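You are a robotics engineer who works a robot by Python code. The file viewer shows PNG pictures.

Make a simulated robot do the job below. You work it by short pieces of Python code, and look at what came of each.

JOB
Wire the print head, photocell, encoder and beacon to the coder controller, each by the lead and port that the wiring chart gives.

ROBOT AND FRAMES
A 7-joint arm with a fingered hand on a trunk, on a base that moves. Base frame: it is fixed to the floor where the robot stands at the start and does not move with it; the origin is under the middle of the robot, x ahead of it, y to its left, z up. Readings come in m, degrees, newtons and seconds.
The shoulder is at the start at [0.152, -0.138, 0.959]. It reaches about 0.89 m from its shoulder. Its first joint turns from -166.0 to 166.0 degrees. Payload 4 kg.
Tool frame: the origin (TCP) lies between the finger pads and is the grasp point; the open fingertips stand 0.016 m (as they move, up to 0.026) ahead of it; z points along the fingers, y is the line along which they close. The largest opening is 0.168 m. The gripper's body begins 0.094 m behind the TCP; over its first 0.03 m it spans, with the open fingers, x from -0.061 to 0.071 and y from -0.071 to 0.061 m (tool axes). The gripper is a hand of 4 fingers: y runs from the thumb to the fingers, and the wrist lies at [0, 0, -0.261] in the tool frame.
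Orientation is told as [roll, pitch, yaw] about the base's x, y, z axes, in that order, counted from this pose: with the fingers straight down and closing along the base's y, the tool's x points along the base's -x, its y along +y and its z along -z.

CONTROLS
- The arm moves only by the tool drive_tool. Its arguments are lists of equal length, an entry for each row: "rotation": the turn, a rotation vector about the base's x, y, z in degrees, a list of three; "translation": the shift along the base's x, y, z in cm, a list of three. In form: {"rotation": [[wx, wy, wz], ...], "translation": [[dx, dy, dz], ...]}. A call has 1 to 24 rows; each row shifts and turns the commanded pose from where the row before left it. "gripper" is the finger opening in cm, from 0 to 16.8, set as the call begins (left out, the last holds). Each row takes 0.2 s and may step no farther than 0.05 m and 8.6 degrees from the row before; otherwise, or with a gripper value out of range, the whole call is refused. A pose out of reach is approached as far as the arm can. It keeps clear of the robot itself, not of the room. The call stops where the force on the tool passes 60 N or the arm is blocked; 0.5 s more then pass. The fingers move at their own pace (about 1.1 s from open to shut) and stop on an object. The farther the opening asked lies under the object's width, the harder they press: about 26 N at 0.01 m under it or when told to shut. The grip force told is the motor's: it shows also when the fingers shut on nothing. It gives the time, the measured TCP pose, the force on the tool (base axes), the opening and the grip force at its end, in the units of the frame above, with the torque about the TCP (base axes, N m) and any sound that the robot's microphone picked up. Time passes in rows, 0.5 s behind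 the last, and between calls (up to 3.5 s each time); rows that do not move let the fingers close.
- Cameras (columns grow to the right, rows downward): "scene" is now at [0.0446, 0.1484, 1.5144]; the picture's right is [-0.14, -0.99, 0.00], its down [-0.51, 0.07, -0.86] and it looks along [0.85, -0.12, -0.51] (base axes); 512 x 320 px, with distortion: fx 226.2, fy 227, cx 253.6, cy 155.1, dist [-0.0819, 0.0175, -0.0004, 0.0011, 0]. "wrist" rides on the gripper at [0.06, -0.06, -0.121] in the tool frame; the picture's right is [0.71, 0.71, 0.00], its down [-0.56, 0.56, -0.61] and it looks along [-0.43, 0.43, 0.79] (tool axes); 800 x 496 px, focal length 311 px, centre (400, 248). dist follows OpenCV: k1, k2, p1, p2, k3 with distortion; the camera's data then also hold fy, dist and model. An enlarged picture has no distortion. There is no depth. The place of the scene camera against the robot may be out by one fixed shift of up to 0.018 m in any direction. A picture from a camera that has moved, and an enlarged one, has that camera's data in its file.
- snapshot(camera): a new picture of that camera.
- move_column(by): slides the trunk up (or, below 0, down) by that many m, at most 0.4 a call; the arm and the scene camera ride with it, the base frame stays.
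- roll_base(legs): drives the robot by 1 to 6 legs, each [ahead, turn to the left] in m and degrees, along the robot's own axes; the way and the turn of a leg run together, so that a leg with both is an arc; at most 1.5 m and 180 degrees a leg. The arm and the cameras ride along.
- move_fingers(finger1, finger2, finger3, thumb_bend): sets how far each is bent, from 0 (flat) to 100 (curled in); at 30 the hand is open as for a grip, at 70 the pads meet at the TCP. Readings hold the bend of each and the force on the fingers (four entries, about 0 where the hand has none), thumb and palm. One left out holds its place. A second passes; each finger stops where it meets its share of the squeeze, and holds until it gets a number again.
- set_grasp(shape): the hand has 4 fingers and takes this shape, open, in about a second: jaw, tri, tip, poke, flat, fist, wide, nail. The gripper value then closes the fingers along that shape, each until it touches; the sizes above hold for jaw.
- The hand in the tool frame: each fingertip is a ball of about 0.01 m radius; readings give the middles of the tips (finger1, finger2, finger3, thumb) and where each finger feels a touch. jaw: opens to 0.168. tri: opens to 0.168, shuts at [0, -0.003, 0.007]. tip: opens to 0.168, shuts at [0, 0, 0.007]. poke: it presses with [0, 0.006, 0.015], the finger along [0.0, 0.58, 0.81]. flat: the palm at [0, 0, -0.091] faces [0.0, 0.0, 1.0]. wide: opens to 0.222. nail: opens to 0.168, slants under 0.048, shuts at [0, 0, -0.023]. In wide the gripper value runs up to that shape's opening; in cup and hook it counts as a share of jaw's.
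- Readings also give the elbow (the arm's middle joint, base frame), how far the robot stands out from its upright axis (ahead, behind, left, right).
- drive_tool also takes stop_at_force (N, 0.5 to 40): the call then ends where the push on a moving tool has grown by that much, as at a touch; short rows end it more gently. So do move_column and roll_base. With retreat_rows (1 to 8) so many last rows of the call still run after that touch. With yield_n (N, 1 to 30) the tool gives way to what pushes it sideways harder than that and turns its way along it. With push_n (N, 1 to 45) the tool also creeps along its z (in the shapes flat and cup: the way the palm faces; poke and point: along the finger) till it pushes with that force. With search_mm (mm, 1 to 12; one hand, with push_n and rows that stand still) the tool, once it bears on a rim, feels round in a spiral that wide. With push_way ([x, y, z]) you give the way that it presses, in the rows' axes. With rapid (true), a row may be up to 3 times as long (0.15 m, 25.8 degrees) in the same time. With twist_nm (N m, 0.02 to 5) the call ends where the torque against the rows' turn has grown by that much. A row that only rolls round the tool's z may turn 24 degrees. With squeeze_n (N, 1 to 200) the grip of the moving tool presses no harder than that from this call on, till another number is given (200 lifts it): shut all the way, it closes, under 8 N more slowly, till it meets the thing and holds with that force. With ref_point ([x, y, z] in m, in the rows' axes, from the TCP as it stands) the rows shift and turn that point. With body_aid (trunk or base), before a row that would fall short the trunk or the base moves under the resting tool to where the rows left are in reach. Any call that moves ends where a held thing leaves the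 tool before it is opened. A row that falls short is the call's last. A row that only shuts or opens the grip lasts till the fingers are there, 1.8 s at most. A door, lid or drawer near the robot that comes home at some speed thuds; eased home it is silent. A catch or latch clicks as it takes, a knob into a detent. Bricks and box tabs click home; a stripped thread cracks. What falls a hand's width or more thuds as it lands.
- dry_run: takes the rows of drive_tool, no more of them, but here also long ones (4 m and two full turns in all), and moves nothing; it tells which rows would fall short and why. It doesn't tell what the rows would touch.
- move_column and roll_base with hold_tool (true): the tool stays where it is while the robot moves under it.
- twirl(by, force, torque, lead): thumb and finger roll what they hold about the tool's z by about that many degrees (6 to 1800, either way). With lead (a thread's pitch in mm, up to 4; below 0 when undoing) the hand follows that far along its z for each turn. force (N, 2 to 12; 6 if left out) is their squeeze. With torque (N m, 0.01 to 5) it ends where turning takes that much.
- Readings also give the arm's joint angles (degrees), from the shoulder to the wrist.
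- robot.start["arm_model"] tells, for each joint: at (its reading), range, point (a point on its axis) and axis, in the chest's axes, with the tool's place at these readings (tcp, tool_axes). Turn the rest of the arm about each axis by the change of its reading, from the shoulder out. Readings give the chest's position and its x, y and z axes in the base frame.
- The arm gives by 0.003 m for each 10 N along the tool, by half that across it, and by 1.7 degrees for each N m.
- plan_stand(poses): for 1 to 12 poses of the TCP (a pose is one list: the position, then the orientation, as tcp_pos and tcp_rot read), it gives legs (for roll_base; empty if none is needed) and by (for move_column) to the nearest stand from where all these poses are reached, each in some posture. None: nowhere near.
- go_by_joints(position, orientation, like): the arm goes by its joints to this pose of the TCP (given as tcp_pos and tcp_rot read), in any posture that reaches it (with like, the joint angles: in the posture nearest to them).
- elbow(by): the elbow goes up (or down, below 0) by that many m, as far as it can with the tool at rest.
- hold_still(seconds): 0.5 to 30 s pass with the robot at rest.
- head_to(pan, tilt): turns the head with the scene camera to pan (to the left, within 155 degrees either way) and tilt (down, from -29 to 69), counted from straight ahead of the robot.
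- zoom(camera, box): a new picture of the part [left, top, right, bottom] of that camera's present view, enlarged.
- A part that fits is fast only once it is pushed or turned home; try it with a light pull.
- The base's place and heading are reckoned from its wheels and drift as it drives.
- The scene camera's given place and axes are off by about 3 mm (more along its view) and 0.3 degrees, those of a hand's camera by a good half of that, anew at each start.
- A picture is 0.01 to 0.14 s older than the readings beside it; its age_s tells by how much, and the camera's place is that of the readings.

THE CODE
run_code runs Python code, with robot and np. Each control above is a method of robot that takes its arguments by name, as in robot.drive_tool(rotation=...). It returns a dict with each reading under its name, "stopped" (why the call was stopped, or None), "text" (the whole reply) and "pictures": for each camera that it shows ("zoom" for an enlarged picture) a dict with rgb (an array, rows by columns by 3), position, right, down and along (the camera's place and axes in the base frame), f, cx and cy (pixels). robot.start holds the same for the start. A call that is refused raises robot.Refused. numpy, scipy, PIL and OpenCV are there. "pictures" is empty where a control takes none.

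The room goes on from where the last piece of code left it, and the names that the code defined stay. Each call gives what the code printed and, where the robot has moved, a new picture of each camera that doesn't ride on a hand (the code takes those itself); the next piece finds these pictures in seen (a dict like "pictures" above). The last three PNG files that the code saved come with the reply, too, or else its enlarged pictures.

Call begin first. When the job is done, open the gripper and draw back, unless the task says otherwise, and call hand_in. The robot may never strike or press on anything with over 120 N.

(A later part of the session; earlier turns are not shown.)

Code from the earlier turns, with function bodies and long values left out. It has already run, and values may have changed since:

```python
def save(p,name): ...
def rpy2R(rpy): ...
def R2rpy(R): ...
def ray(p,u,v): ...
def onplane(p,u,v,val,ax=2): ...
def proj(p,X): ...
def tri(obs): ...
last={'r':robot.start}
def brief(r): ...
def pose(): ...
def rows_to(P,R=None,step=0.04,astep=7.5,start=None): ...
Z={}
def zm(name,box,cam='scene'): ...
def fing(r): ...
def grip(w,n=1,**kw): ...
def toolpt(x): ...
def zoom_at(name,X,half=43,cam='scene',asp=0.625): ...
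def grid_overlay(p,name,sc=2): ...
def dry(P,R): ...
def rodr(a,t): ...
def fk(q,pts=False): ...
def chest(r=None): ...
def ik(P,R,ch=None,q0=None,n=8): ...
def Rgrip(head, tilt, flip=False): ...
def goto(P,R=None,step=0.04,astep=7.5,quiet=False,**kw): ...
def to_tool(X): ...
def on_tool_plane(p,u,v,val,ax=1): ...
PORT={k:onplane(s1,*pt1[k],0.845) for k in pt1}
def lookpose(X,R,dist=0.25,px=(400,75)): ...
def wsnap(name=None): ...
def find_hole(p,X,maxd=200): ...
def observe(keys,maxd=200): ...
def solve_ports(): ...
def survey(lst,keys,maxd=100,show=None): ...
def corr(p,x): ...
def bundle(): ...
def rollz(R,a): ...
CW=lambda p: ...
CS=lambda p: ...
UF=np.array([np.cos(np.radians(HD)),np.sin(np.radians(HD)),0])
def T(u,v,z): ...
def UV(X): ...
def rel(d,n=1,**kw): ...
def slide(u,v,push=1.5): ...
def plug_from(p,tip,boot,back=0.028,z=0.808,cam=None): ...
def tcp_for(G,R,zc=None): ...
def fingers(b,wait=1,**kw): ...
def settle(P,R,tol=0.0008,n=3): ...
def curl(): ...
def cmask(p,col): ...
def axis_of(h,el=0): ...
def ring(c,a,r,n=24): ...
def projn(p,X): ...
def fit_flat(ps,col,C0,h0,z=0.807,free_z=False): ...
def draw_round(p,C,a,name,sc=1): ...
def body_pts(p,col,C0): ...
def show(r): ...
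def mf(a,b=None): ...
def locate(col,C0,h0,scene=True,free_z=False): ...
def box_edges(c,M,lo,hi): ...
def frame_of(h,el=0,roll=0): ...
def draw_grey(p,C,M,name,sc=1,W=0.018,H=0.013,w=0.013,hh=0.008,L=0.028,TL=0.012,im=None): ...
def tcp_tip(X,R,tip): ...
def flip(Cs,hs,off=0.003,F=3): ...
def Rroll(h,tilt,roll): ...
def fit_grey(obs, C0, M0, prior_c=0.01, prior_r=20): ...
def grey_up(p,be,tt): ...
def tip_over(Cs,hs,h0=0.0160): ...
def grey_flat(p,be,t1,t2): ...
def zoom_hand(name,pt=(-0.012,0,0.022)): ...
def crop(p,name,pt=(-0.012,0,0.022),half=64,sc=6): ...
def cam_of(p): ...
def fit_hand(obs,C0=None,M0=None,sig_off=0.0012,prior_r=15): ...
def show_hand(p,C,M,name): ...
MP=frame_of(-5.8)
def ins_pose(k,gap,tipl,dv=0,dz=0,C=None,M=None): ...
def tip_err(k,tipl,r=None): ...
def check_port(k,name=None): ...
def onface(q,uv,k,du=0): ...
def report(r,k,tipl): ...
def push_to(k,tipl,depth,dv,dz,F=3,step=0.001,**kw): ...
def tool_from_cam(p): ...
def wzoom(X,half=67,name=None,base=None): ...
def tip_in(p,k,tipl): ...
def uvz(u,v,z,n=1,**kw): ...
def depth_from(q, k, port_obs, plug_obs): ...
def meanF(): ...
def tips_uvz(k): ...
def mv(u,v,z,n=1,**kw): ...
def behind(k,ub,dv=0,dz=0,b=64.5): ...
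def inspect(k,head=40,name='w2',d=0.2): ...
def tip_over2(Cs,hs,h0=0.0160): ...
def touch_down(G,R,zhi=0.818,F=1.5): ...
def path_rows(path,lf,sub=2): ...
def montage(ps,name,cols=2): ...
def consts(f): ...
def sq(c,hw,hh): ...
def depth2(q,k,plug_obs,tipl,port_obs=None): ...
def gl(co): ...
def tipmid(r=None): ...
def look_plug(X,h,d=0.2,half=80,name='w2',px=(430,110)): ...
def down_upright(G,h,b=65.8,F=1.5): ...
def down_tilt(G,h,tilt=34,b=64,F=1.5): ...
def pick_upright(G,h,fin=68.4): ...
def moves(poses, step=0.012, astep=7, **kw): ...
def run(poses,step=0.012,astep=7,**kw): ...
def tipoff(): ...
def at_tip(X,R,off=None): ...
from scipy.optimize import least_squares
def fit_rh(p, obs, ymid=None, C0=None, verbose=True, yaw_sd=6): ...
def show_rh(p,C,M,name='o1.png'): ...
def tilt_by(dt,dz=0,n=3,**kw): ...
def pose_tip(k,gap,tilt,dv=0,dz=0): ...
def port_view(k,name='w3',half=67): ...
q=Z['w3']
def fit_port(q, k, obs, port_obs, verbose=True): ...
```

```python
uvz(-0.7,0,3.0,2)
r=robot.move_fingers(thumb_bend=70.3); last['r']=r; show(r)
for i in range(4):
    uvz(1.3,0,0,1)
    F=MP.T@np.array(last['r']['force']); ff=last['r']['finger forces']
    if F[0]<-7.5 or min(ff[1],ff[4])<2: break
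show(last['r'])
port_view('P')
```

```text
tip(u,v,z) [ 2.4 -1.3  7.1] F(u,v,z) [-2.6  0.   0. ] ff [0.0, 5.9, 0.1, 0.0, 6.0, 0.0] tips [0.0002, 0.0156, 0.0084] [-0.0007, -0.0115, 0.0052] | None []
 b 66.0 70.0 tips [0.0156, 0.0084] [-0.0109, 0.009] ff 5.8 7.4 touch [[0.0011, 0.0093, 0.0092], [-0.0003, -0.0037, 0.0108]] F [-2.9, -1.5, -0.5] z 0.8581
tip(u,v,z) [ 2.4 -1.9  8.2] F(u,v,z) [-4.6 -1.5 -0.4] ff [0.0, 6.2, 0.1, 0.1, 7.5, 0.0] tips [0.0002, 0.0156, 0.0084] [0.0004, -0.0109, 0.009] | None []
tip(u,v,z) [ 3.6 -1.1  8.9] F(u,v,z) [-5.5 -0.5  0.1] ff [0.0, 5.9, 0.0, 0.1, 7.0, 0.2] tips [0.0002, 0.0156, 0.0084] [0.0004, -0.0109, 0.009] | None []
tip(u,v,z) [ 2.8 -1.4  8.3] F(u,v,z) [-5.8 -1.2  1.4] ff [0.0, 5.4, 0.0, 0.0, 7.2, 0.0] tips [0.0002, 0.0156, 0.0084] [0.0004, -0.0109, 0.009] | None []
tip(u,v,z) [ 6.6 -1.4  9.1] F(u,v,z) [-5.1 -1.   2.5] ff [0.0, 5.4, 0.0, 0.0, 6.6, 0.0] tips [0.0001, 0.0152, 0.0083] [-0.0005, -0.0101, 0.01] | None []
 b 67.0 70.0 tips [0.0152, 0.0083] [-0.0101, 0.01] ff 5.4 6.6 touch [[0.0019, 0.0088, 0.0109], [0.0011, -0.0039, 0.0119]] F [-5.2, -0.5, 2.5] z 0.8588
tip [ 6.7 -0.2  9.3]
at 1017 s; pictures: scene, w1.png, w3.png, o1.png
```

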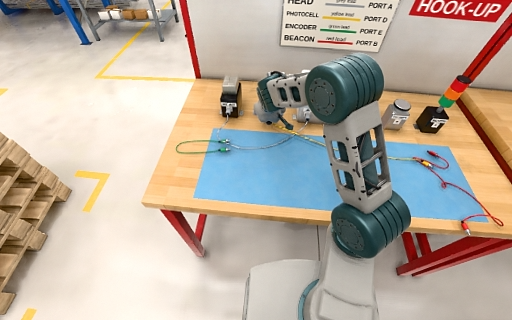

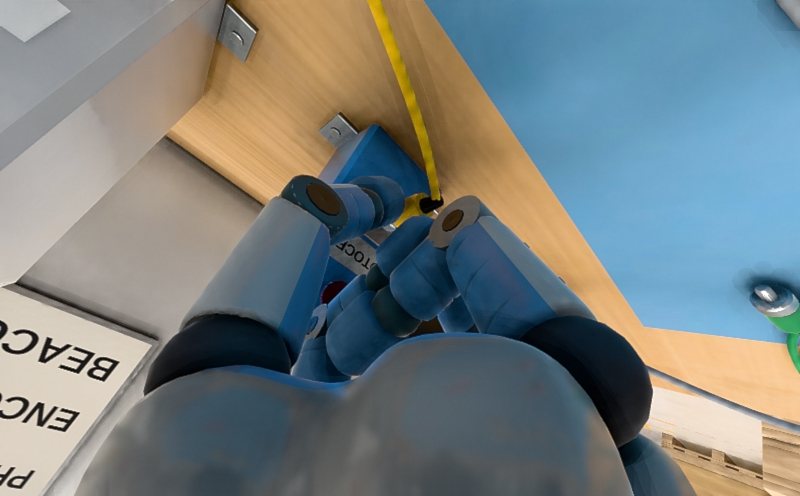

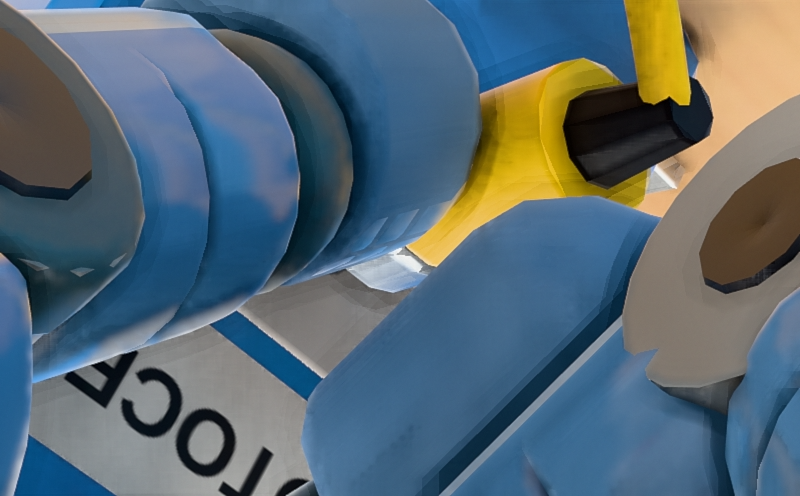

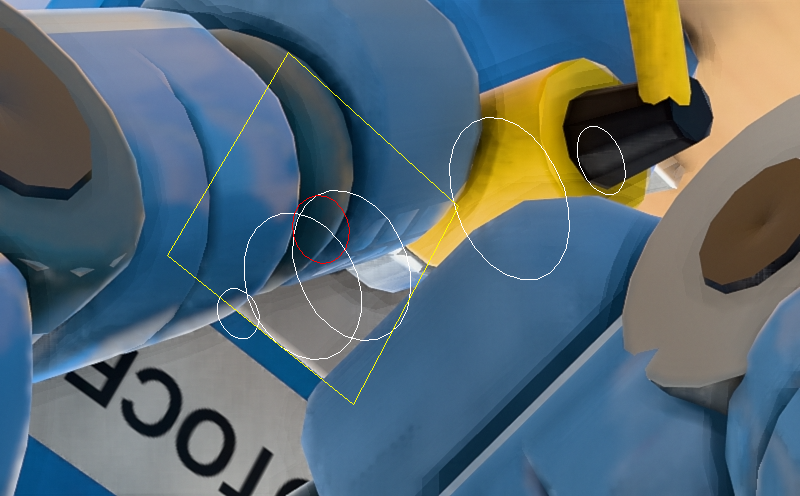

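```python
q=Z['w3']
fit_port(q,'P',[((691,108),-0.020),((600,136),-0.010)],[((240,307),(-0.0025,0.012))])
print(tips_uvz('P'),last['r']['torque'] if 'torque' in last['r'] else last['r'].keys())
zoom_at('z1',PORT['P']+np.array([0,0,0.03]),43)
```

```text
offs [ 0.  -0.8 -0.5] depth 3.1 pitch 10.1 yaw -4.9 pinch at 3.0, above axis 6.0 [ 1.  -0.1 -1.   0.2 -0.8]
[-21.7   0.3   1.6] dict_keys(['stopped', 'text', 't', 'tcp_pos', 'tcp_rot', 'force', 'moment', 'gripper_width', 'grip_force', 'shape', 'bend', 'finger forces', 'fingertips', 'touch', 'joint angles', 'elbow', "joints allow a turn about the tool's z of", 'trunk travel left (down, up)', 'robot x, y, heading', 'stands out', 'chest position', 'chest axes', 'head pan, tilt', 'pictures'])
at 1017 s; pictures: o1.png, z1.png
```

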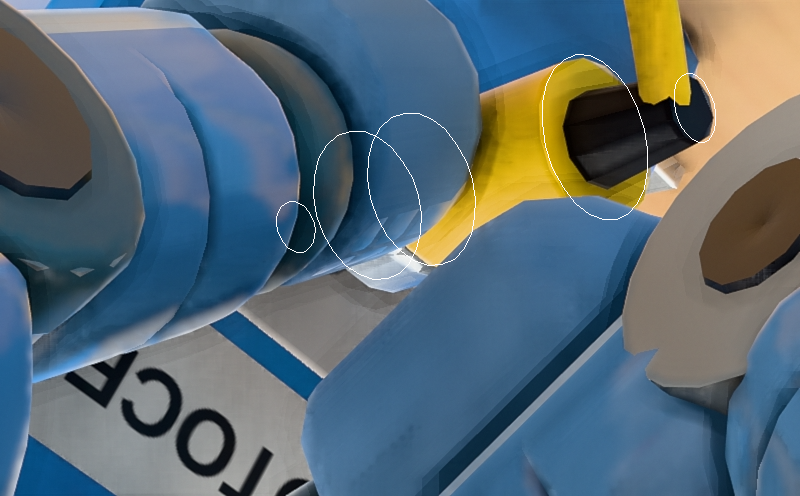

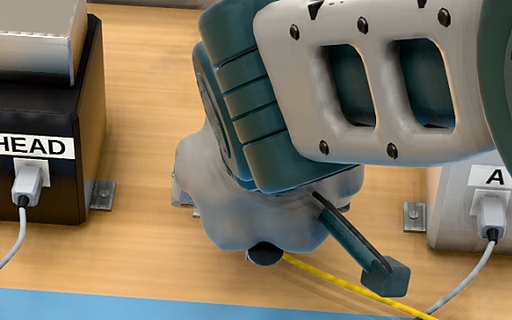

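```python
r=last['r']; F=np.array(r['force']); Mo=np.array(r['moment'])
print(MP.T@F,MP.T@Mo, 'lever',MP.T@np.cross(F,Mo)/(F@F)*1000)
print(r['touch'],r['finger forces'])
```

```text
[-5.12285154 -1.0229331   2.5       ] [ 0.00590656  0.04080579 -0.01      ] lever [-2.73658758 -1.08712365 -6.05247466]
[None, [0.0019, 0.0088, 0.0109], None, [0.0011, -0.0039, 0.0119]] [0.0, 5.4, 0.0, 0.0, 6.6, 0.0]
at 1017 s; pictures: none, as the robot has not moved
```

```python
mf(66.0)
wsnap('w1'); wzoom(PORT['P']-0.015*UF,67,'w3')
print(tips_uvz('P'))
```

```text
b 67.0 68.0 tips [0.0142, 0.008] [-0.0172, 0.0093] ff 1.0 0.0 touch [[0.0003, 0.0063, 0.0102]] F [0.8, 0.7, -0.1] z 0.8582
[-19.2  -3.4   1.7]
at 1019 s; pictures: scene, w1.png, w3.png
```

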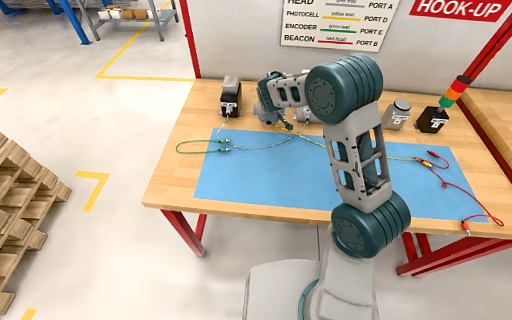

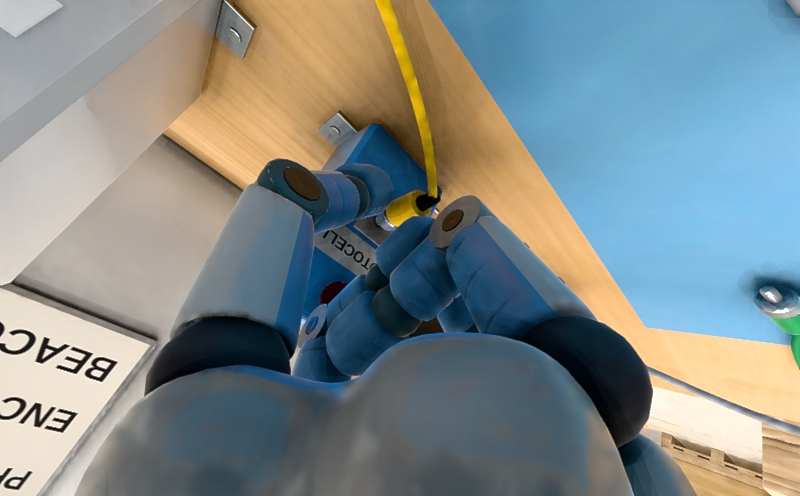

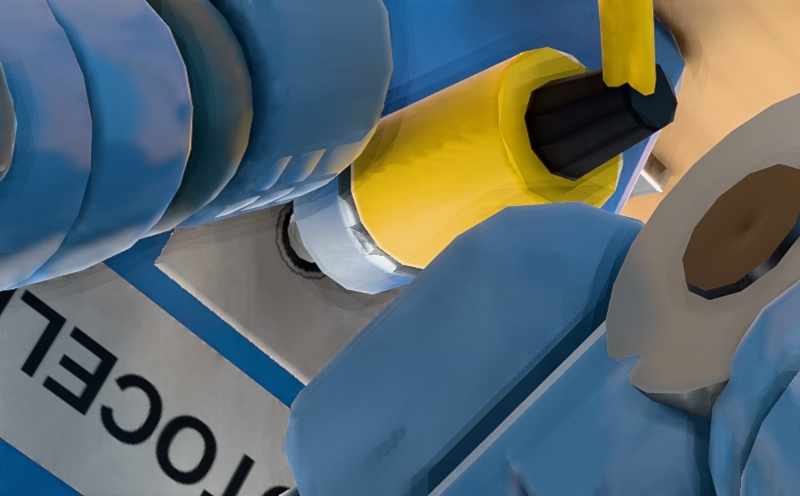

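```python
mf(64.5)
wsnap('w1'); wzoom(PORT['P']-0.015*UF,67,'w3')
print(tips_uvz('P'))
```

```text
b 64.0 64.0 tips [0.0217, 0.0071] [-0.0219, 0.007] ff 0.1 0.1 touch [] F [0.0, -0.2, -0.4] z 0.859
[-22.2  -2.4   3.3]
at 1020 s; pictures: scene, w1.png, w3.png
```

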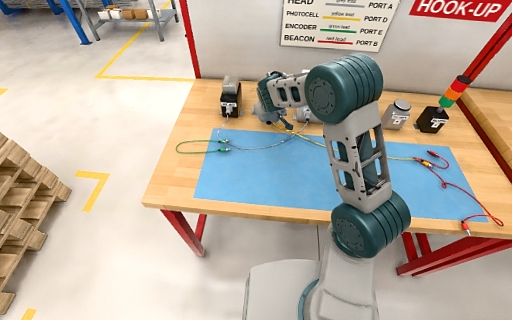

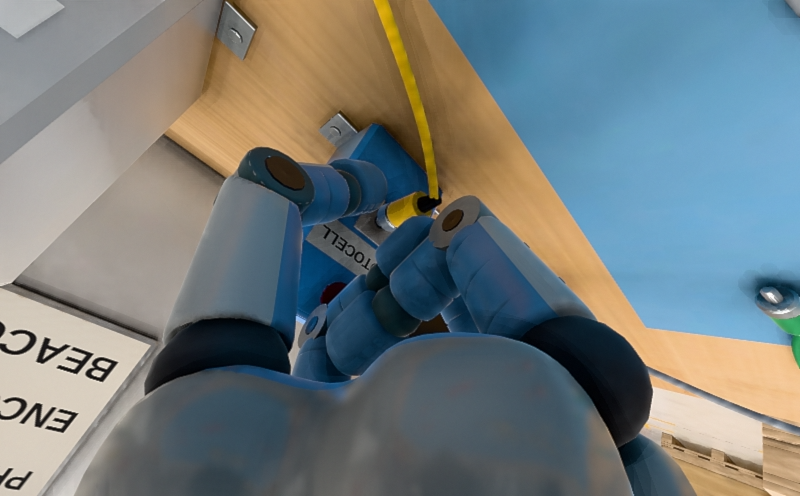

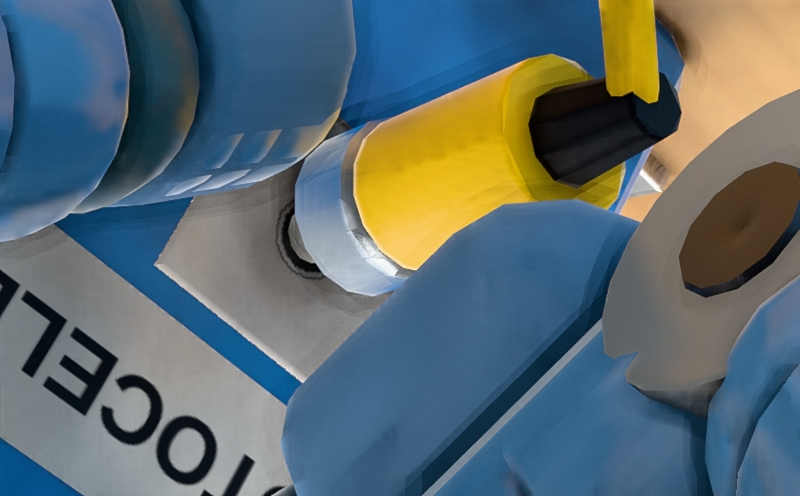

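```python
def tips_to(k,u,v,z,tilt=42,step=0.004,off=None,**kw):
    Rt=Rgrip(-5.8,tilt)
    off=np.array([0,0,0.007]) if off is None else off
    X=PORT[k]+MP@np.array([u,v,z])/1000
    run([(X-Rt@off,Rt)],step=step,astep=3,**kw)
def tips_cam(k,name='w3',half=67,ahead=0.015):
    wsnap('w1'); wzoom(PORT[k]-ahead*UF,half,name); P_,R_=Z[name]['tcp']
    t=MP.T@(P_+R_@tipoff()-PORT[k])*1000; print('tips(cam)',t.round(1),'tips(read)',tips_uvz(k)); return t
tips_to('P',-26.5,0.3,-4.5)
robot.hold_still(seconds=0.5)
t=tips_cam('P')
```

```text
tips(cam) [-25.1   0.4  -4.9] tips(read) [-24.5   0.7  -3.9]
at 1021 s; pictures: scene, w1.png, w3.png
```

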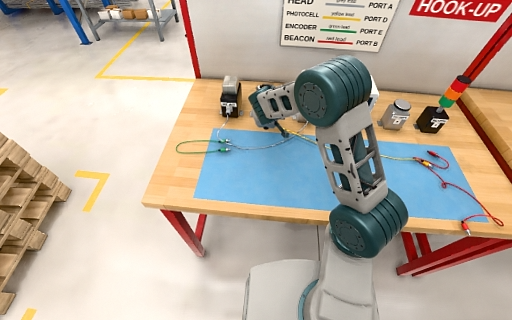

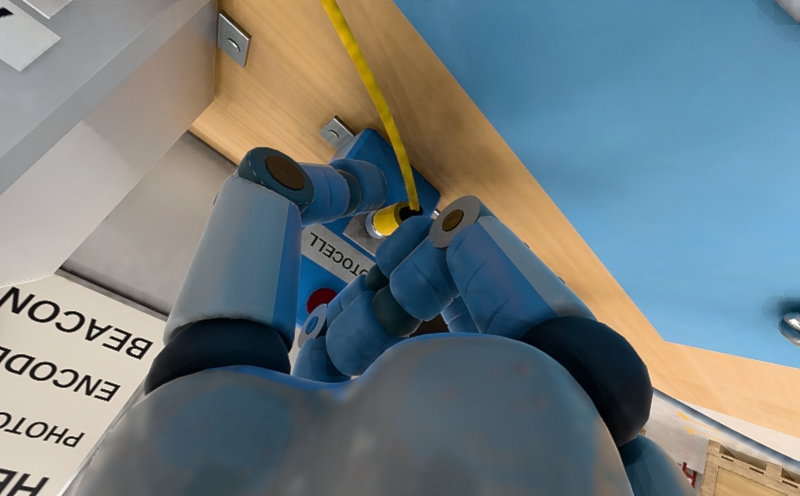

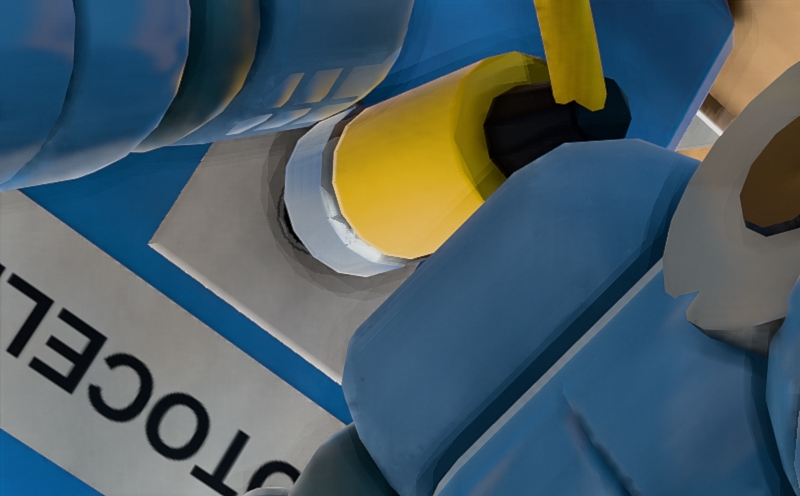

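```python
def ringpts(c,a,r,n=72):
    y=np.cross([0,0,1.],a); y/=np.linalg.norm(y); z=np.cross(a,y); t=np.linspace(0,2*np.pi,n+1)
    return c+r*(np.outer(np.cos(t),y)+np.outer(np.sin(t),z))
def pj(cq_,X):
    d=np.atleast_2d(X)-cq_['position']; w=d@cq_['along']
    return np.c_[cq_['cx']+cq_['f']*(d@cq_['right'])/w,cq_['cy']+cq_['f']*(d@cq_['down'])/w]
def dist_poly(pts,uv):
    A=pts[:-1];B=pts[1:];D=B-A; t=np.clip(((uv-A)*D).sum(1)/((D*D).sum(1)+1e-12),0,1); return np.linalg.norm(A+t[:,None]*D-uv,axis=1).min()
RINGS={'bf':(0.010,0.0068),'br':(-0.010,0.0068),'be':(-0.020,0.0028),'nf':(0.0163,0.0071),'bb':(-0.010,0.0046)}
def port_shift(q,k,port_obs):
    cq_=cam_of(q); P0=PORT[k]; o=np.array(cq_['position']); offs=[]
    for uv,(dv,dz) in port_obs:
        d=ray(cq_,*uv); d=d[1] if isinstance(d,tuple) else d
        t=((P0-o)@MP[:,0])/(d@MP[:,0]); offs.append(MP.T@(o+t*d-P0)-np.array([0,dv,dz]))
    return np.mean(offs,0) if offs else np.zeros(3)
def fit_hang(q,k,robs,port_obs):
    cq_=cam_of(q); off=port_shift(q,k,port_obs); P0=PORT[k]+MP@off
    def mk(x):
        a=MP@np.array([np.cos(x[1])*np.cos(x[2]),np.cos(x[1])*np.sin(x[2]),np.sin(x[1])]); return P0+(x[0]-0.027)*a,a
    def f(x):
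        C,a=mk(x); res=[]
        for key,uvs in robs.items():
            s,r_=RINGS[key]; pts=pj(cq_,ringpts(C+s*a,a,r_)); px=cq_['f']/((C+s*a-cq_['position'])@cq_['along'])*0.001
            res+=[dist_poly(pts,np.array(uv,float))/px/0.3 for uv in uvs]
        return res
    best=min((least_squares(f,[d0,p0,0],x_scale=[1e-3,0.02,0.02]) for d0 in (0.002,0.006,0.01) for p0 in (0,0.15)),key=lambda o:o.cost)
    C,a=mk(best.x); P_,R_=q['tcp']; mid=P_+R_@tipoff(); s0=(mid-C)@a; Q=C+s0*a
    print('port offs',(off*1000).round(1),'depth %.1f pitch %.1f yaw %.1f'%(best.x[0]*1000,np.degrees(best.x[1]),np.degrees(best.x[2])),'pinch at %.1f'%(s0*1000),'tips-axis (v,z)',(MP.T@(mid-Q))[1:].round(4)*1000,'rms',np.sqrt(np.mean(best.fun**2)).round(2))
    draw_round(q,C,a,'o1.png'); return C,a
fit_hang(Z['w3'],'P',{'bf':[(334,165),(341,205),(365,243),(405,258)],'br':[(456,110),(470,72),(515,52),(463,160)],'be':[(629,100),(605,77),(578,112)],'nf':[(286,190),(300,240),(340,273),(300,140)]},[((150,243),(-0.012,0.012))])
```

```text
port offs [ 0.  -0.8 -0.4] depth 3.2 pitch 8.6 yaw 1.2 pinch at -1.7 tips-axis (v,z) [ 1.7 -0.7] rms 1.11
at 1021 s; pictures: o1.png
```

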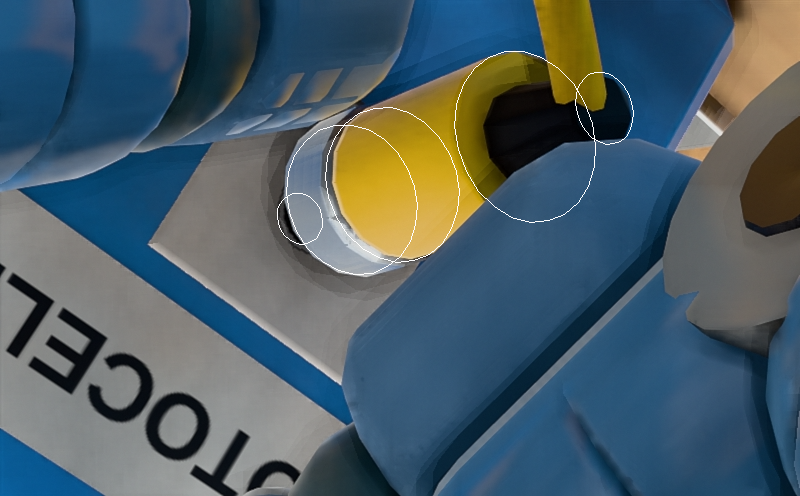

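```python
mv(0,-1.2,0,1)
mf(67); mf(68.2); mf(69.6)
mv(0.3,0,4.0,3)
show(last['r'])
for i in range(8):
    mv(1.5,0,0,1)
    F=MP.T@np.array(last['r']['force']); ff=last['r']['finger forces']
    if 'snap' in last['r']['text'] or F[0]<-11 or min(ff[1],ff[4])<2: break
show(last['r'])
t=tips_cam('P')
```

```text
tips [-25.2  -0.6  -4.6] F [-0.4  0.3  0.5] ff [0.0, 0.0, 0.0, 0.1, 0.0, 0.1] r [0.0217, 0.0071] [-0.0219, 0.007] |  []
 b 67.0 67.0 tips [0.0164, 0.007] [-0.0154, 0.0074] ff 0.3 1.1 touch [[0.0, 0.0068, 0.0062], [-0.0003, -0.0067, 0.0066]] F [0.2, -0.8, -0.5] z 0.8508
 b 68.0 68.0 tips [0.0133, 0.0063] [-0.0171, 0.008] ff 1.4 1.7 touch [[-0.0003, 0.0048, 0.0071], [-0.0006, -0.0094, 0.0079]] F [-0.7, 0.3, 0.2] z 0.8508
 b 66.0 69.0 tips [0.0161, 0.0097] [-0.0116, 0.0062] ff 0.0 0.0 touch [] F [-0.3, -0.2, -0.2] z 0.8508
tips [-25.6   3.1  -1.5] F [0.  0.  0.7] ff [0.0, 0.0, 0.0, 0.0, 0.1, 0.0] r [0.0161, 0.0097] [-0.0116, 0.0062] |  []
 b 66.0 69.0 tips [0.0161, 0.0097] [-0.0116, 0.0062] ff 0.0 0.1 touch [] F [0.0, 0.0, 0.7] z 0.8544
tips [-23.7   2.8  -2.3] F [-0.8 -0.1  0.2] ff [0.0, 0.1, 0.1, 0.0, 0.1, 0.1] r [0.0161, 0.0097] [-0.0116, 0.0062] |  []
 b 66.0 69.0 tips [0.0161, 0.0097] [-0.0116, 0.0062] ff 0.1 0.1 touch [] F [-0.8, 0.0, 0.2] z 0.8536
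tips(cam) [-24.1   4.3  -1.2] tips(read) [-23.7   2.8  -2.3]
at 1029 s; pictures: scene, w1.png, w3.png
```

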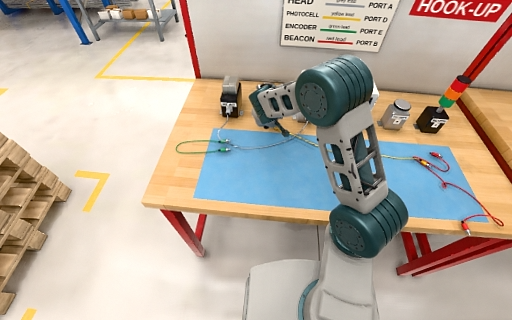

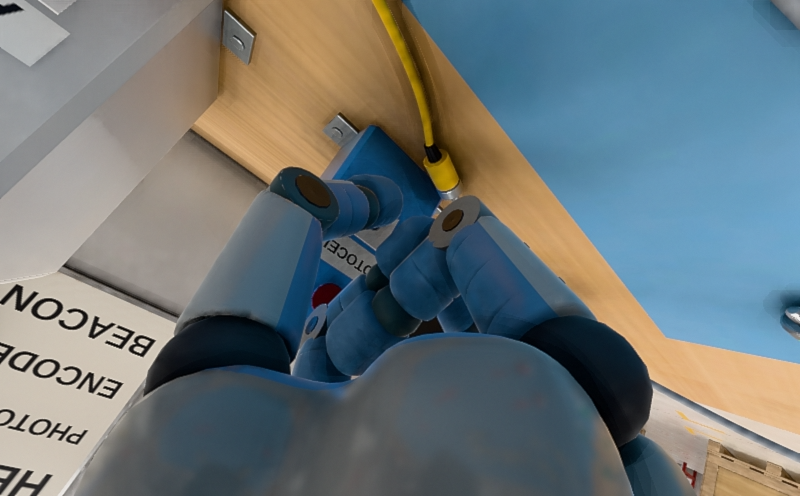

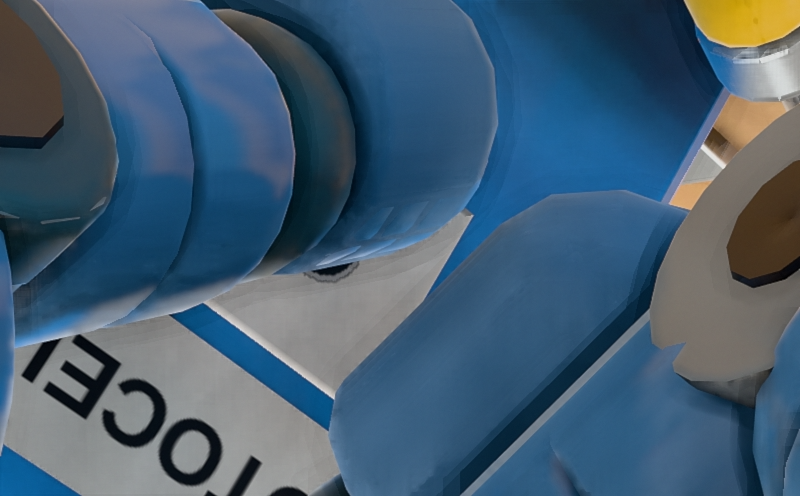

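```python
mv(-30,0,25,3)
mf(64)
look_plug(T(-0.06,0.24,0.807),-5.8,0.25,half=130,px=(400,130))
print(UV(pose()[0]))
zoom_at('z1',T(-0.08,0.22,0.8),60)
```

```text
tips [-54.7   2.2  23.5] F [0.8 0.6 0. ] ff [0.2, 0.1, 0.0, 0.0, 0.0, 0.0] r [0.0161, 0.0097] [-0.0116, 0.0062] |  []
 b 64.0 64.0 tips [0.0214, 0.007] [-0.0211, 0.0075] ff 0.0 0.0 touch [] F [0.4, -0.3, 0.1] z 0.8798
[-0.05251234  0.24816893  0.9242    ]
at 1034 s; pictures: scene, w1.png, w2.png, z1.png
```

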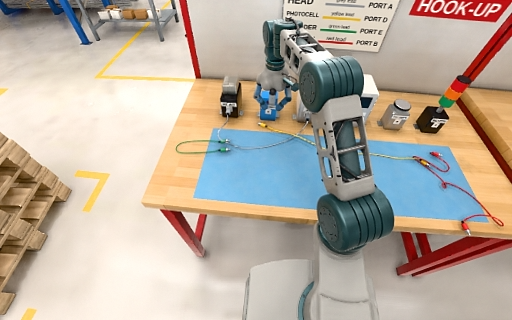

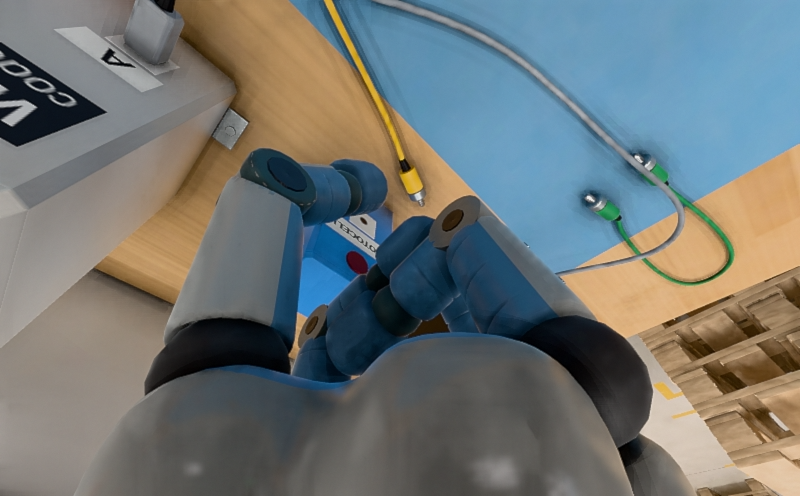

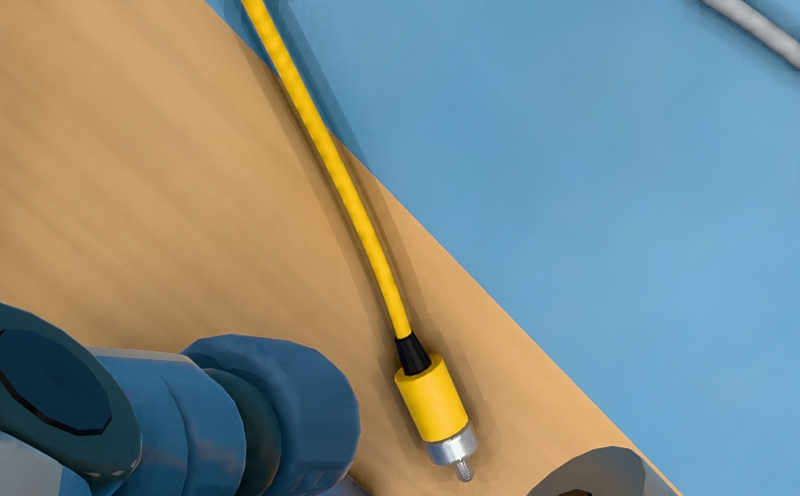

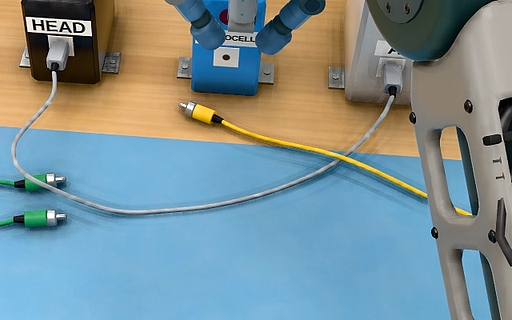

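```python
Cy,hy=plug_from(Z['w2'],(467,481),(405,336),back=0.027,z=0.807)
out=fit_flat([Z['w2']],'y',Cy,hy); Cy2,hy2=out
cs=cam_of(Z['z1'])
for uv in [(120,212),(200,207),(260,194),(310,175)]: print(UV(onplane(cs,*uv,0.8024)).round(3))
Gd=Cy+0.003*axis_of(hy)
mf(61)
Rt=Rgrip(22,30)
run([(tcp_for(Gd-0.01*UF,Rt,0.87),Rt),(tcp_for(Gd,Rt,0.84),Rt)],step=0.015)
run([(tcp_for(Gd,Rt,0.8145),Rt)],step=0.004,stop_at_force=2)
show(last['r']); print(tipmid()-Gd)
wsnap('w1'); wzoom(Gd,80,'w2')
```

```text
len 0.0478 grip [0.9075 0.1203 0.807 ] uv [-0.035  0.278  0.807] head 61.5
fit [0.9071 0.1194 0.807 ] 63.1 rms mm 0.35
[-0.165  0.343  0.802]
[-0.152  0.272  0.802]
[-0.131  0.219  0.802]
[-0.103  0.174  0.802]
 b 61.0 61.0 tips [0.0282, 0.0071] [-0.0286, 0.0066] ff 0.1 0.0 touch [] F [0.7, 0.4, -0.2] z 0.9241
 b 61.0 61.0 tips [0.0282, 0.0071] [-0.0286, 0.0066] ff 0.0 0.1 touch [] F [0.1, 0.0, 0.2] z 0.821
[0.00256936 0.00161214 0.00805555]
at 1039 s; pictures: scene, w1.png, w2.png
```

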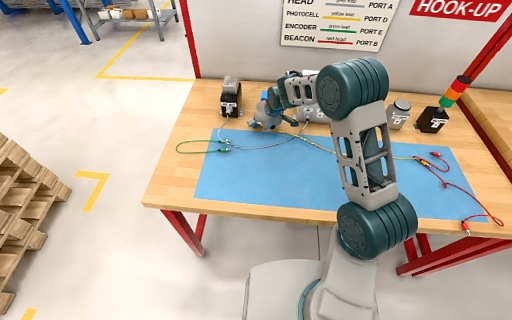

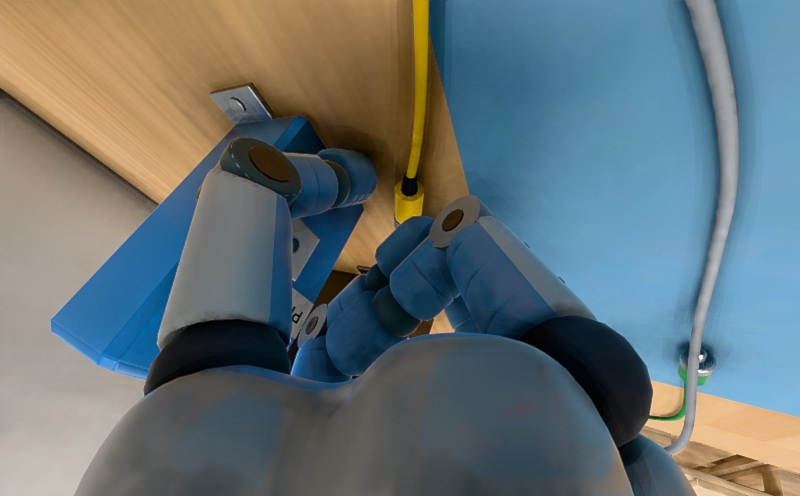

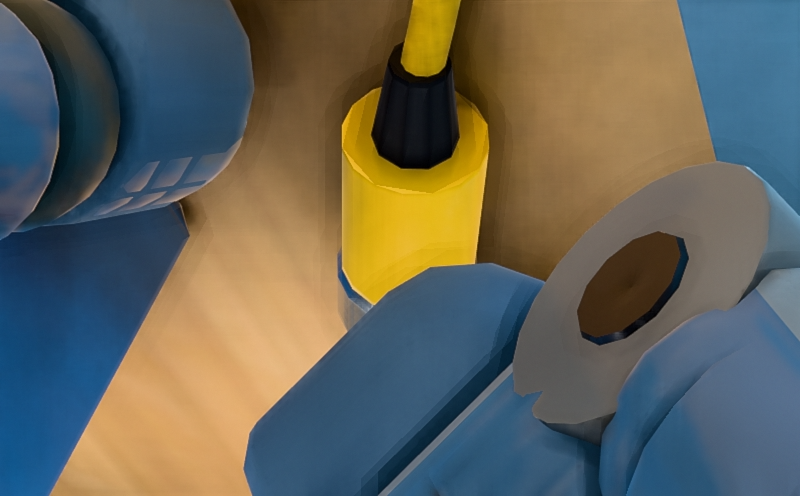

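```python
rel([-0.002,-0.001,-0.002],2)
mf(67.9)
tm=tipmid()
X1=T(-0.06,0.285,tm[2]); X2=T(-0.09,0.29,tm[2])
run([(at_tip(X1,Rgrip(35,30)),Rgrip(35,30)),(at_tip(X2,Rgrip(55,30)),Rgrip(55,30))],step=0.006,astep=4)
show(last['r'])
mf(64)
rel([0,0,0.03],3)
look_plug(X2,55,0.2,half=120)
zoom_at('z1',T(-0.1,0.25,0.8),60)
```

```text
t 1039.3 pos [0.9061, 0.1225, 0.8186] rot [-0.3, -30.2, 22.2] F [0.4, -0.4, 0.4] M [0.0, -0.01, -0.02] w 0.0583 gf 0.0 stop None
 b 66.0 67.0 tips [0.0167, 0.0083] [-0.0167, 0.006] ff 1.7 0.0 touch [[0.0049, 0.018, 0.0189]] F [0.0, 0.6, 1.6] z 0.8198
STOP stopped in row 3: the held thing left the tool; the commanded pose is now the me
 b 66.0 67.0 tips [0.0166, 0.0083] [-0.0155, 0.0069] ff 0.0 0.0 touch [] F [-0.4, 0.1, 0.5] z 0.8189
 b 64.0 64.0 tips [0.0222, 0.0072] [-0.0224, 0.0075] ff 0.0 0.0 touch [] F [0.7, 0.2, 0.2] z 0.8189
t 1044.0 pos [0.9012, 0.1215, 0.8496] rot [-0.3, -30.1, 24.6] F [0.5, 0.0, 0.6] M [0.0, -0.01, 0.05] w 0.0561 gf 0.2 stop None
at 1046 s; pictures: scene, w1.png, w2.png, z1.png
```

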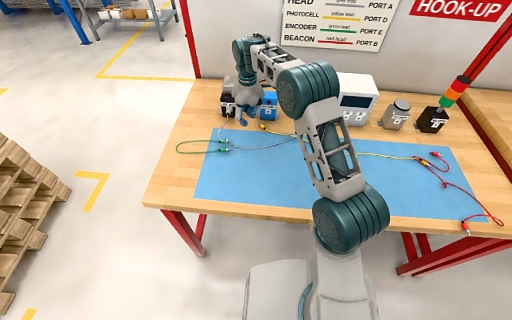

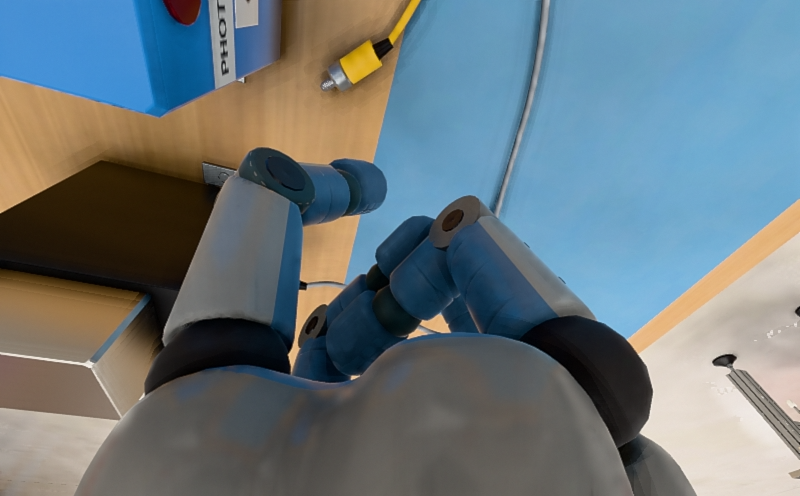

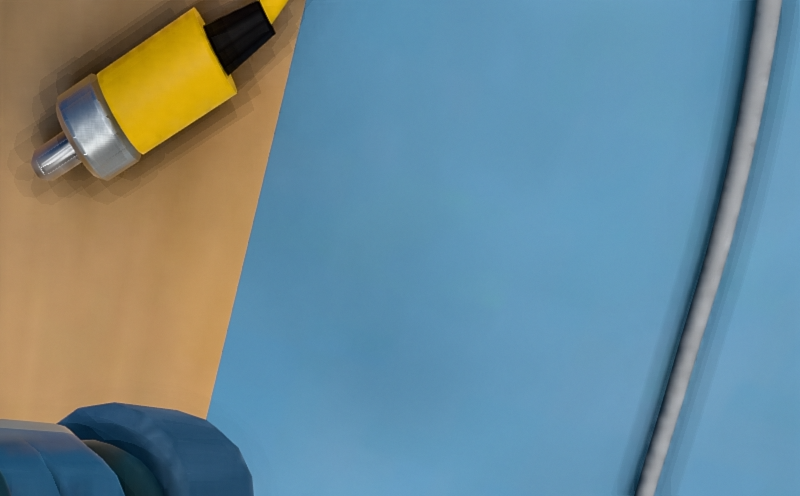

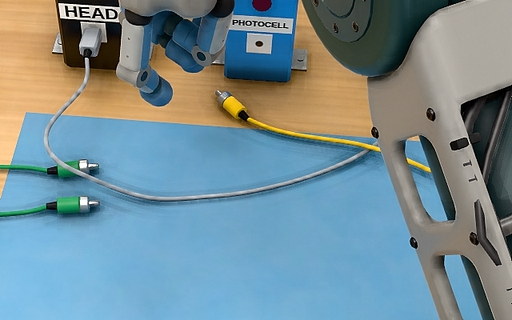

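```python
Cy,hy=plug_from(Z['w2'],(35,167),(268,17),back=0.027,z=0.807)
def run_to(P_,R_,step=0.006,astep=4,tries=4,**kw):
    for i in range(tries):
        r=run([(P_,R_)],step,astep,**kw)
        if not (r['stopped'] and 'left the tool' in r['stopped']): break
    return r
Gd=Cy+0.001*axis_of(hy)
Rt=Rgrip(25,30)
run([(tcp_for(Gd-0.02*UF,Rt,0.875),Rt),(tcp_for(Gd,Rt,0.84),Rt)],step=0.012,astep=6)
run([(tcp_for(Gd,Rt,0.8135),Rt)],step=0.004,stop_at_force=2)
show(last['r']); print(tipmid()-Gd)
mf(68)
tm=tipmid(); z_=min(tm[2],0.8135)+0.0003
X1=T(-0.065,0.285,z_); X2=T(-0.095,0.29,z_)
run_to(at_tip(X1,Rgrip(35,30)),Rgrip(35,30)); show(last['r'])
run_to(at_tip(X2,Rgrip(55,30)),Rgrip(55,30)); show(last['r'])
mf(64)
rel([0,0,0.03],3)
look_plug(T(-0.11,0.29,0.807),55,0.2,half=120)
zoom_at('z1',T(-0.1,0.25,0.8),60)
```

```text
len 0.0473 grip [0.8974 0.1225 0.807 ] uv [-0.045  0.279  0.807] head 38.2
 b 64.0 64.0 tips [0.0222, 0.0072] [-0.0224, 0.0075] ff 0.1 0.0 touch [] F [0.1, -0.7, 0.2] z 0.8204
[-0.00121285  0.00171615  0.00682891]
 b 68.0 68.0 tips [0.0139, 0.0072] [-0.0129, 0.0051] ff 1.0 0.9 touch [[0.001, 0.0079, 0.0119], [0.0031, -0.0053, 0.0092]] F [0.0, 0.0, 0.6] z 0.8206
 b 66.0 69.0 tips [0.0177, 0.0081] [-0.0108, 0.0068] ff 0.9 1.1 touch [[0.002, 0.013, 0.0143], [0.002, -0.0038, 0.0104]] F [0.3, -1.1, 0.5] z 0.8186
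STOP stopped in row 3: the held thing left the tool; the commanded pose is now the me
STOP stopped in row 4: the held thing left the tool; the commanded pose is now the me
STOP stopped in row 1: the held thing left the tool; the commanded pose is now the me
 b 70.0 68.0 tips [0.0094, 0.0051] [-0.0182, 0.0081] ff 0.8 1.2 touch [[0.0021, 0.0028, 0.009], [0.0032, -0.013, 0.0139]] F [0.3, -0.3, -0.4] z 0.8201
 b 64.0 63.0 tips [0.0235, 0.0073] [-0.023, 0.0069] ff 0.0 0.0 touch [] F [-0.1, -0.2, 0.7] z 0.82
t 1061.6 pos [0.8497, 0.1336, 0.8494] rot [-0.1, -30.3, 55.0] F [-0.3, 0.7, 0.1] M [-0.01, 0.0, 0.01] w 0.056 gf 0.1 stop None
at 1065 s; pictures: scene, w1.png, w2.png, z1.png
```

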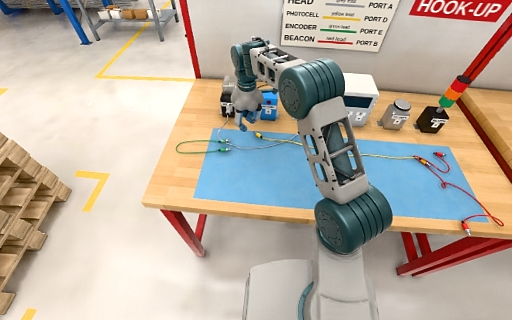

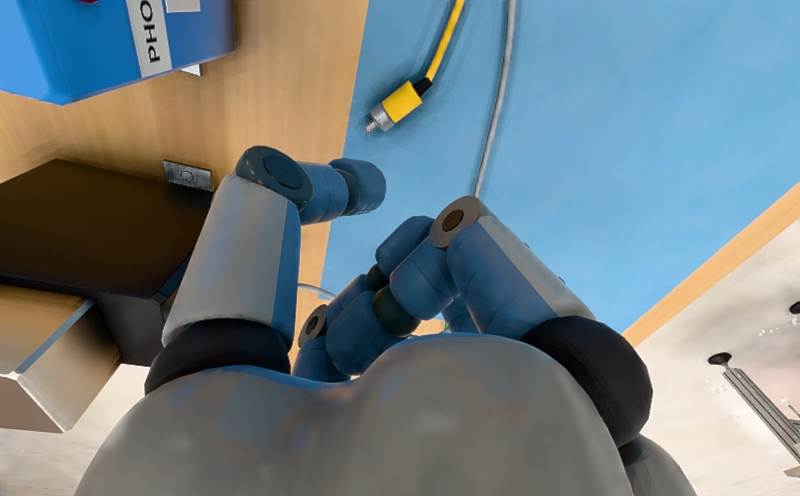

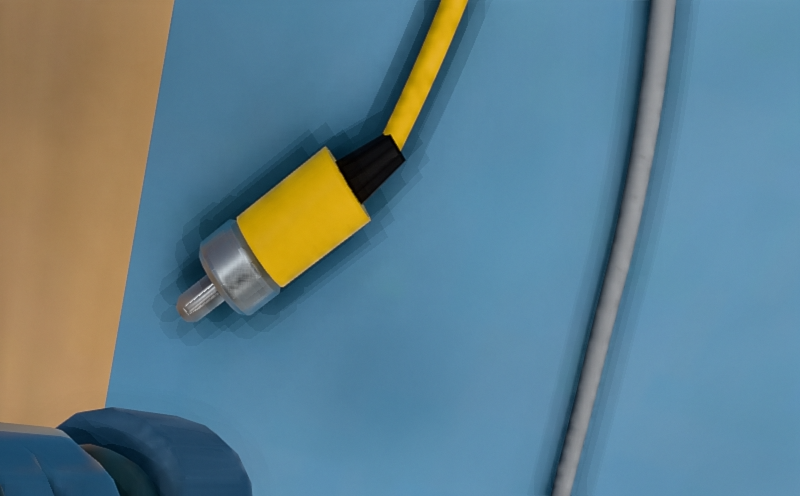

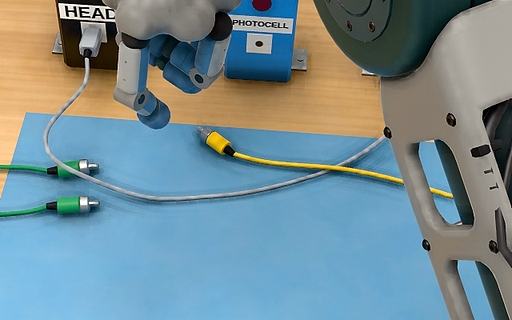

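```python
Cy,hy=plug_from(Z['w2'],(181,313),(397,149),back=0.027,z=0.807)
Cy,hy=fit_flat([Z['w2']],'y',Cy,hy)
cw=cam_of(Z['w2'])
pr=[onplane(cw,*uv,0.8024) for uv in [(655,80),(638,180),(611,300),(581,420)]]
print([UV(x).round(4) for x in pr])
RAILP=(pr[1]+pr[2])/2; dd=pr[2]-pr[1]; RAILD=np.degrees(np.arctan2(dd[1],dd[0])); print(RAILP,RAILD)
def grab_upright(G,h,fin=68.4):
    down_upright(G,h,b=64.5)
    mf(fin)
    robot.hold_still(seconds=0.5)
def lay_on(Xc,h,s_pinch=0.002,s_cross=-0.002,zc=0.823,via=[],step=0.015):
    a=axis_of(h); Xg=np.array(Xc)+(s_pinch-s_cross)*a; Ru=Rgrip(h,0); off=tipoff()
    P_,R_=pose(); tm=tipmid()
    pl=[(P_+np.array([0,0,(zc-tm[2])/2]),R_),(P_+np.array([0,0,zc-tm[2]]),R_)]+[(at_tip([X[0],X[1],zc],Rgrip(hh,0),off),Rgrip(hh,0)) for X,hh in via]+[(at_tip([Xg[0],Xg[1],zc],Ru,off),Ru)]
    run(pl,step=step,astep=8); show(last['r'])
    tm=tipmid(); d=Xg-tm; d[2]=0.8145-tm[2]
    rel(d,4); show(last['r']); print('tips',tipmid().round(4),'aim',Xg.round(4))
G=Cy+0.002*axis_of(hy)
grab_upright(G,hy)
HL=RAILD-35
lay_on(RAILP,HL)
mf(66)
wsnap('w1'); wzoom(toolpt((0,0,0.01)),67,'w2'); zoom_at('z1',tipmid(),43)
```

```text
len 0.0469 grip [0.8511 0.1404 0.807 ] uv [-0.093  0.293  0.807] head 45.2
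fit [0.8509 0.14   0.807 ] 45.5 rms mm 0.65
[array([-0.1443,  0.2564,  0.8024]), array([-0.1486,  0.2709,  0.8024]), array([-0.1533,  0.2909,  0.8024]), array([-0.1582,  0.314 ,  0.8024])]
[0.79225377 0.1345275  0.8024    ] 97.55276841659506
 b 64.0 63.0 tips [0.0211, 0.0071] [-0.023, 0.0069] ff 0.1 0.0 touch [] F [1.2, 0.1, -0.6] z 0.8782
t 1068.4 pos [0.8525, 0.1413, 0.8255] rot [0.0, 0.0, 45.4] F [-0.8, 0.9, 0.0] M [0.0, -0.01, 0.03] w 0.056 gf 0.1 stop None
t 1070.4 pos [0.8509, 0.1409, 0.8174] rot [0.1, -0.1, 45.5] F [-0.2, 0.0, -1.1] M [-0.02, -0.01, 0.01] w 0.056 gf 0.1 stop stopped in row 7: the force on the tool changed by as much as was asked; the commanded pose now lies on the row's line, as far along as the tool got
tips z 0.8107 err along,lat [-1.2  0.2]
 b 68.0 66.0 tips [0.0128, 0.0071] [-0.0167, 0.0063] ff 1.2 0.8 touch [[0.0006, 0.0094, 0.0132], [0.0001, -0.0096, 0.0085]] F [0.4, 0.7, 1.1] z 0.8183
 b 68.0 68.0 tips [0.0146, 0.0068] [-0.014, 0.0072] ff 0.0 1.4 touch [[-0.0058, -0.0149, 0.0181]] F [0.2, -0.5, 1.2] z 0.8319
t 1076.0 pos [0.7938, 0.1376, 0.8225] rot [-0.2, -0.1, 62.0] F [-0.3, -0.8, 0.9] M [0.0, -0.05, 0.05] w 0.051 gf 0.5 stop None
 b 68.0 69.0 tips [0.0146, 0.0068] [-0.0084, 0.0056] ff 0.1 1.6 touch [[-0.0042, -0.005, 0.0107]] F [-0.3, -0.8, 0.9] z 0.8225
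tips [0.7911 0.1391 0.8163] aim [0.7941 0.1381 0.8024]
 b 66.0 66.0 tips [0.0185, 0.0065] [-0.0178, 0.0059] ff 0.1 0.0 touch [] F [0.6, 0.2, 0.5] z 0.8222
at 1077 s; pictures: scene, w1.png, w2.png, z1.png
```

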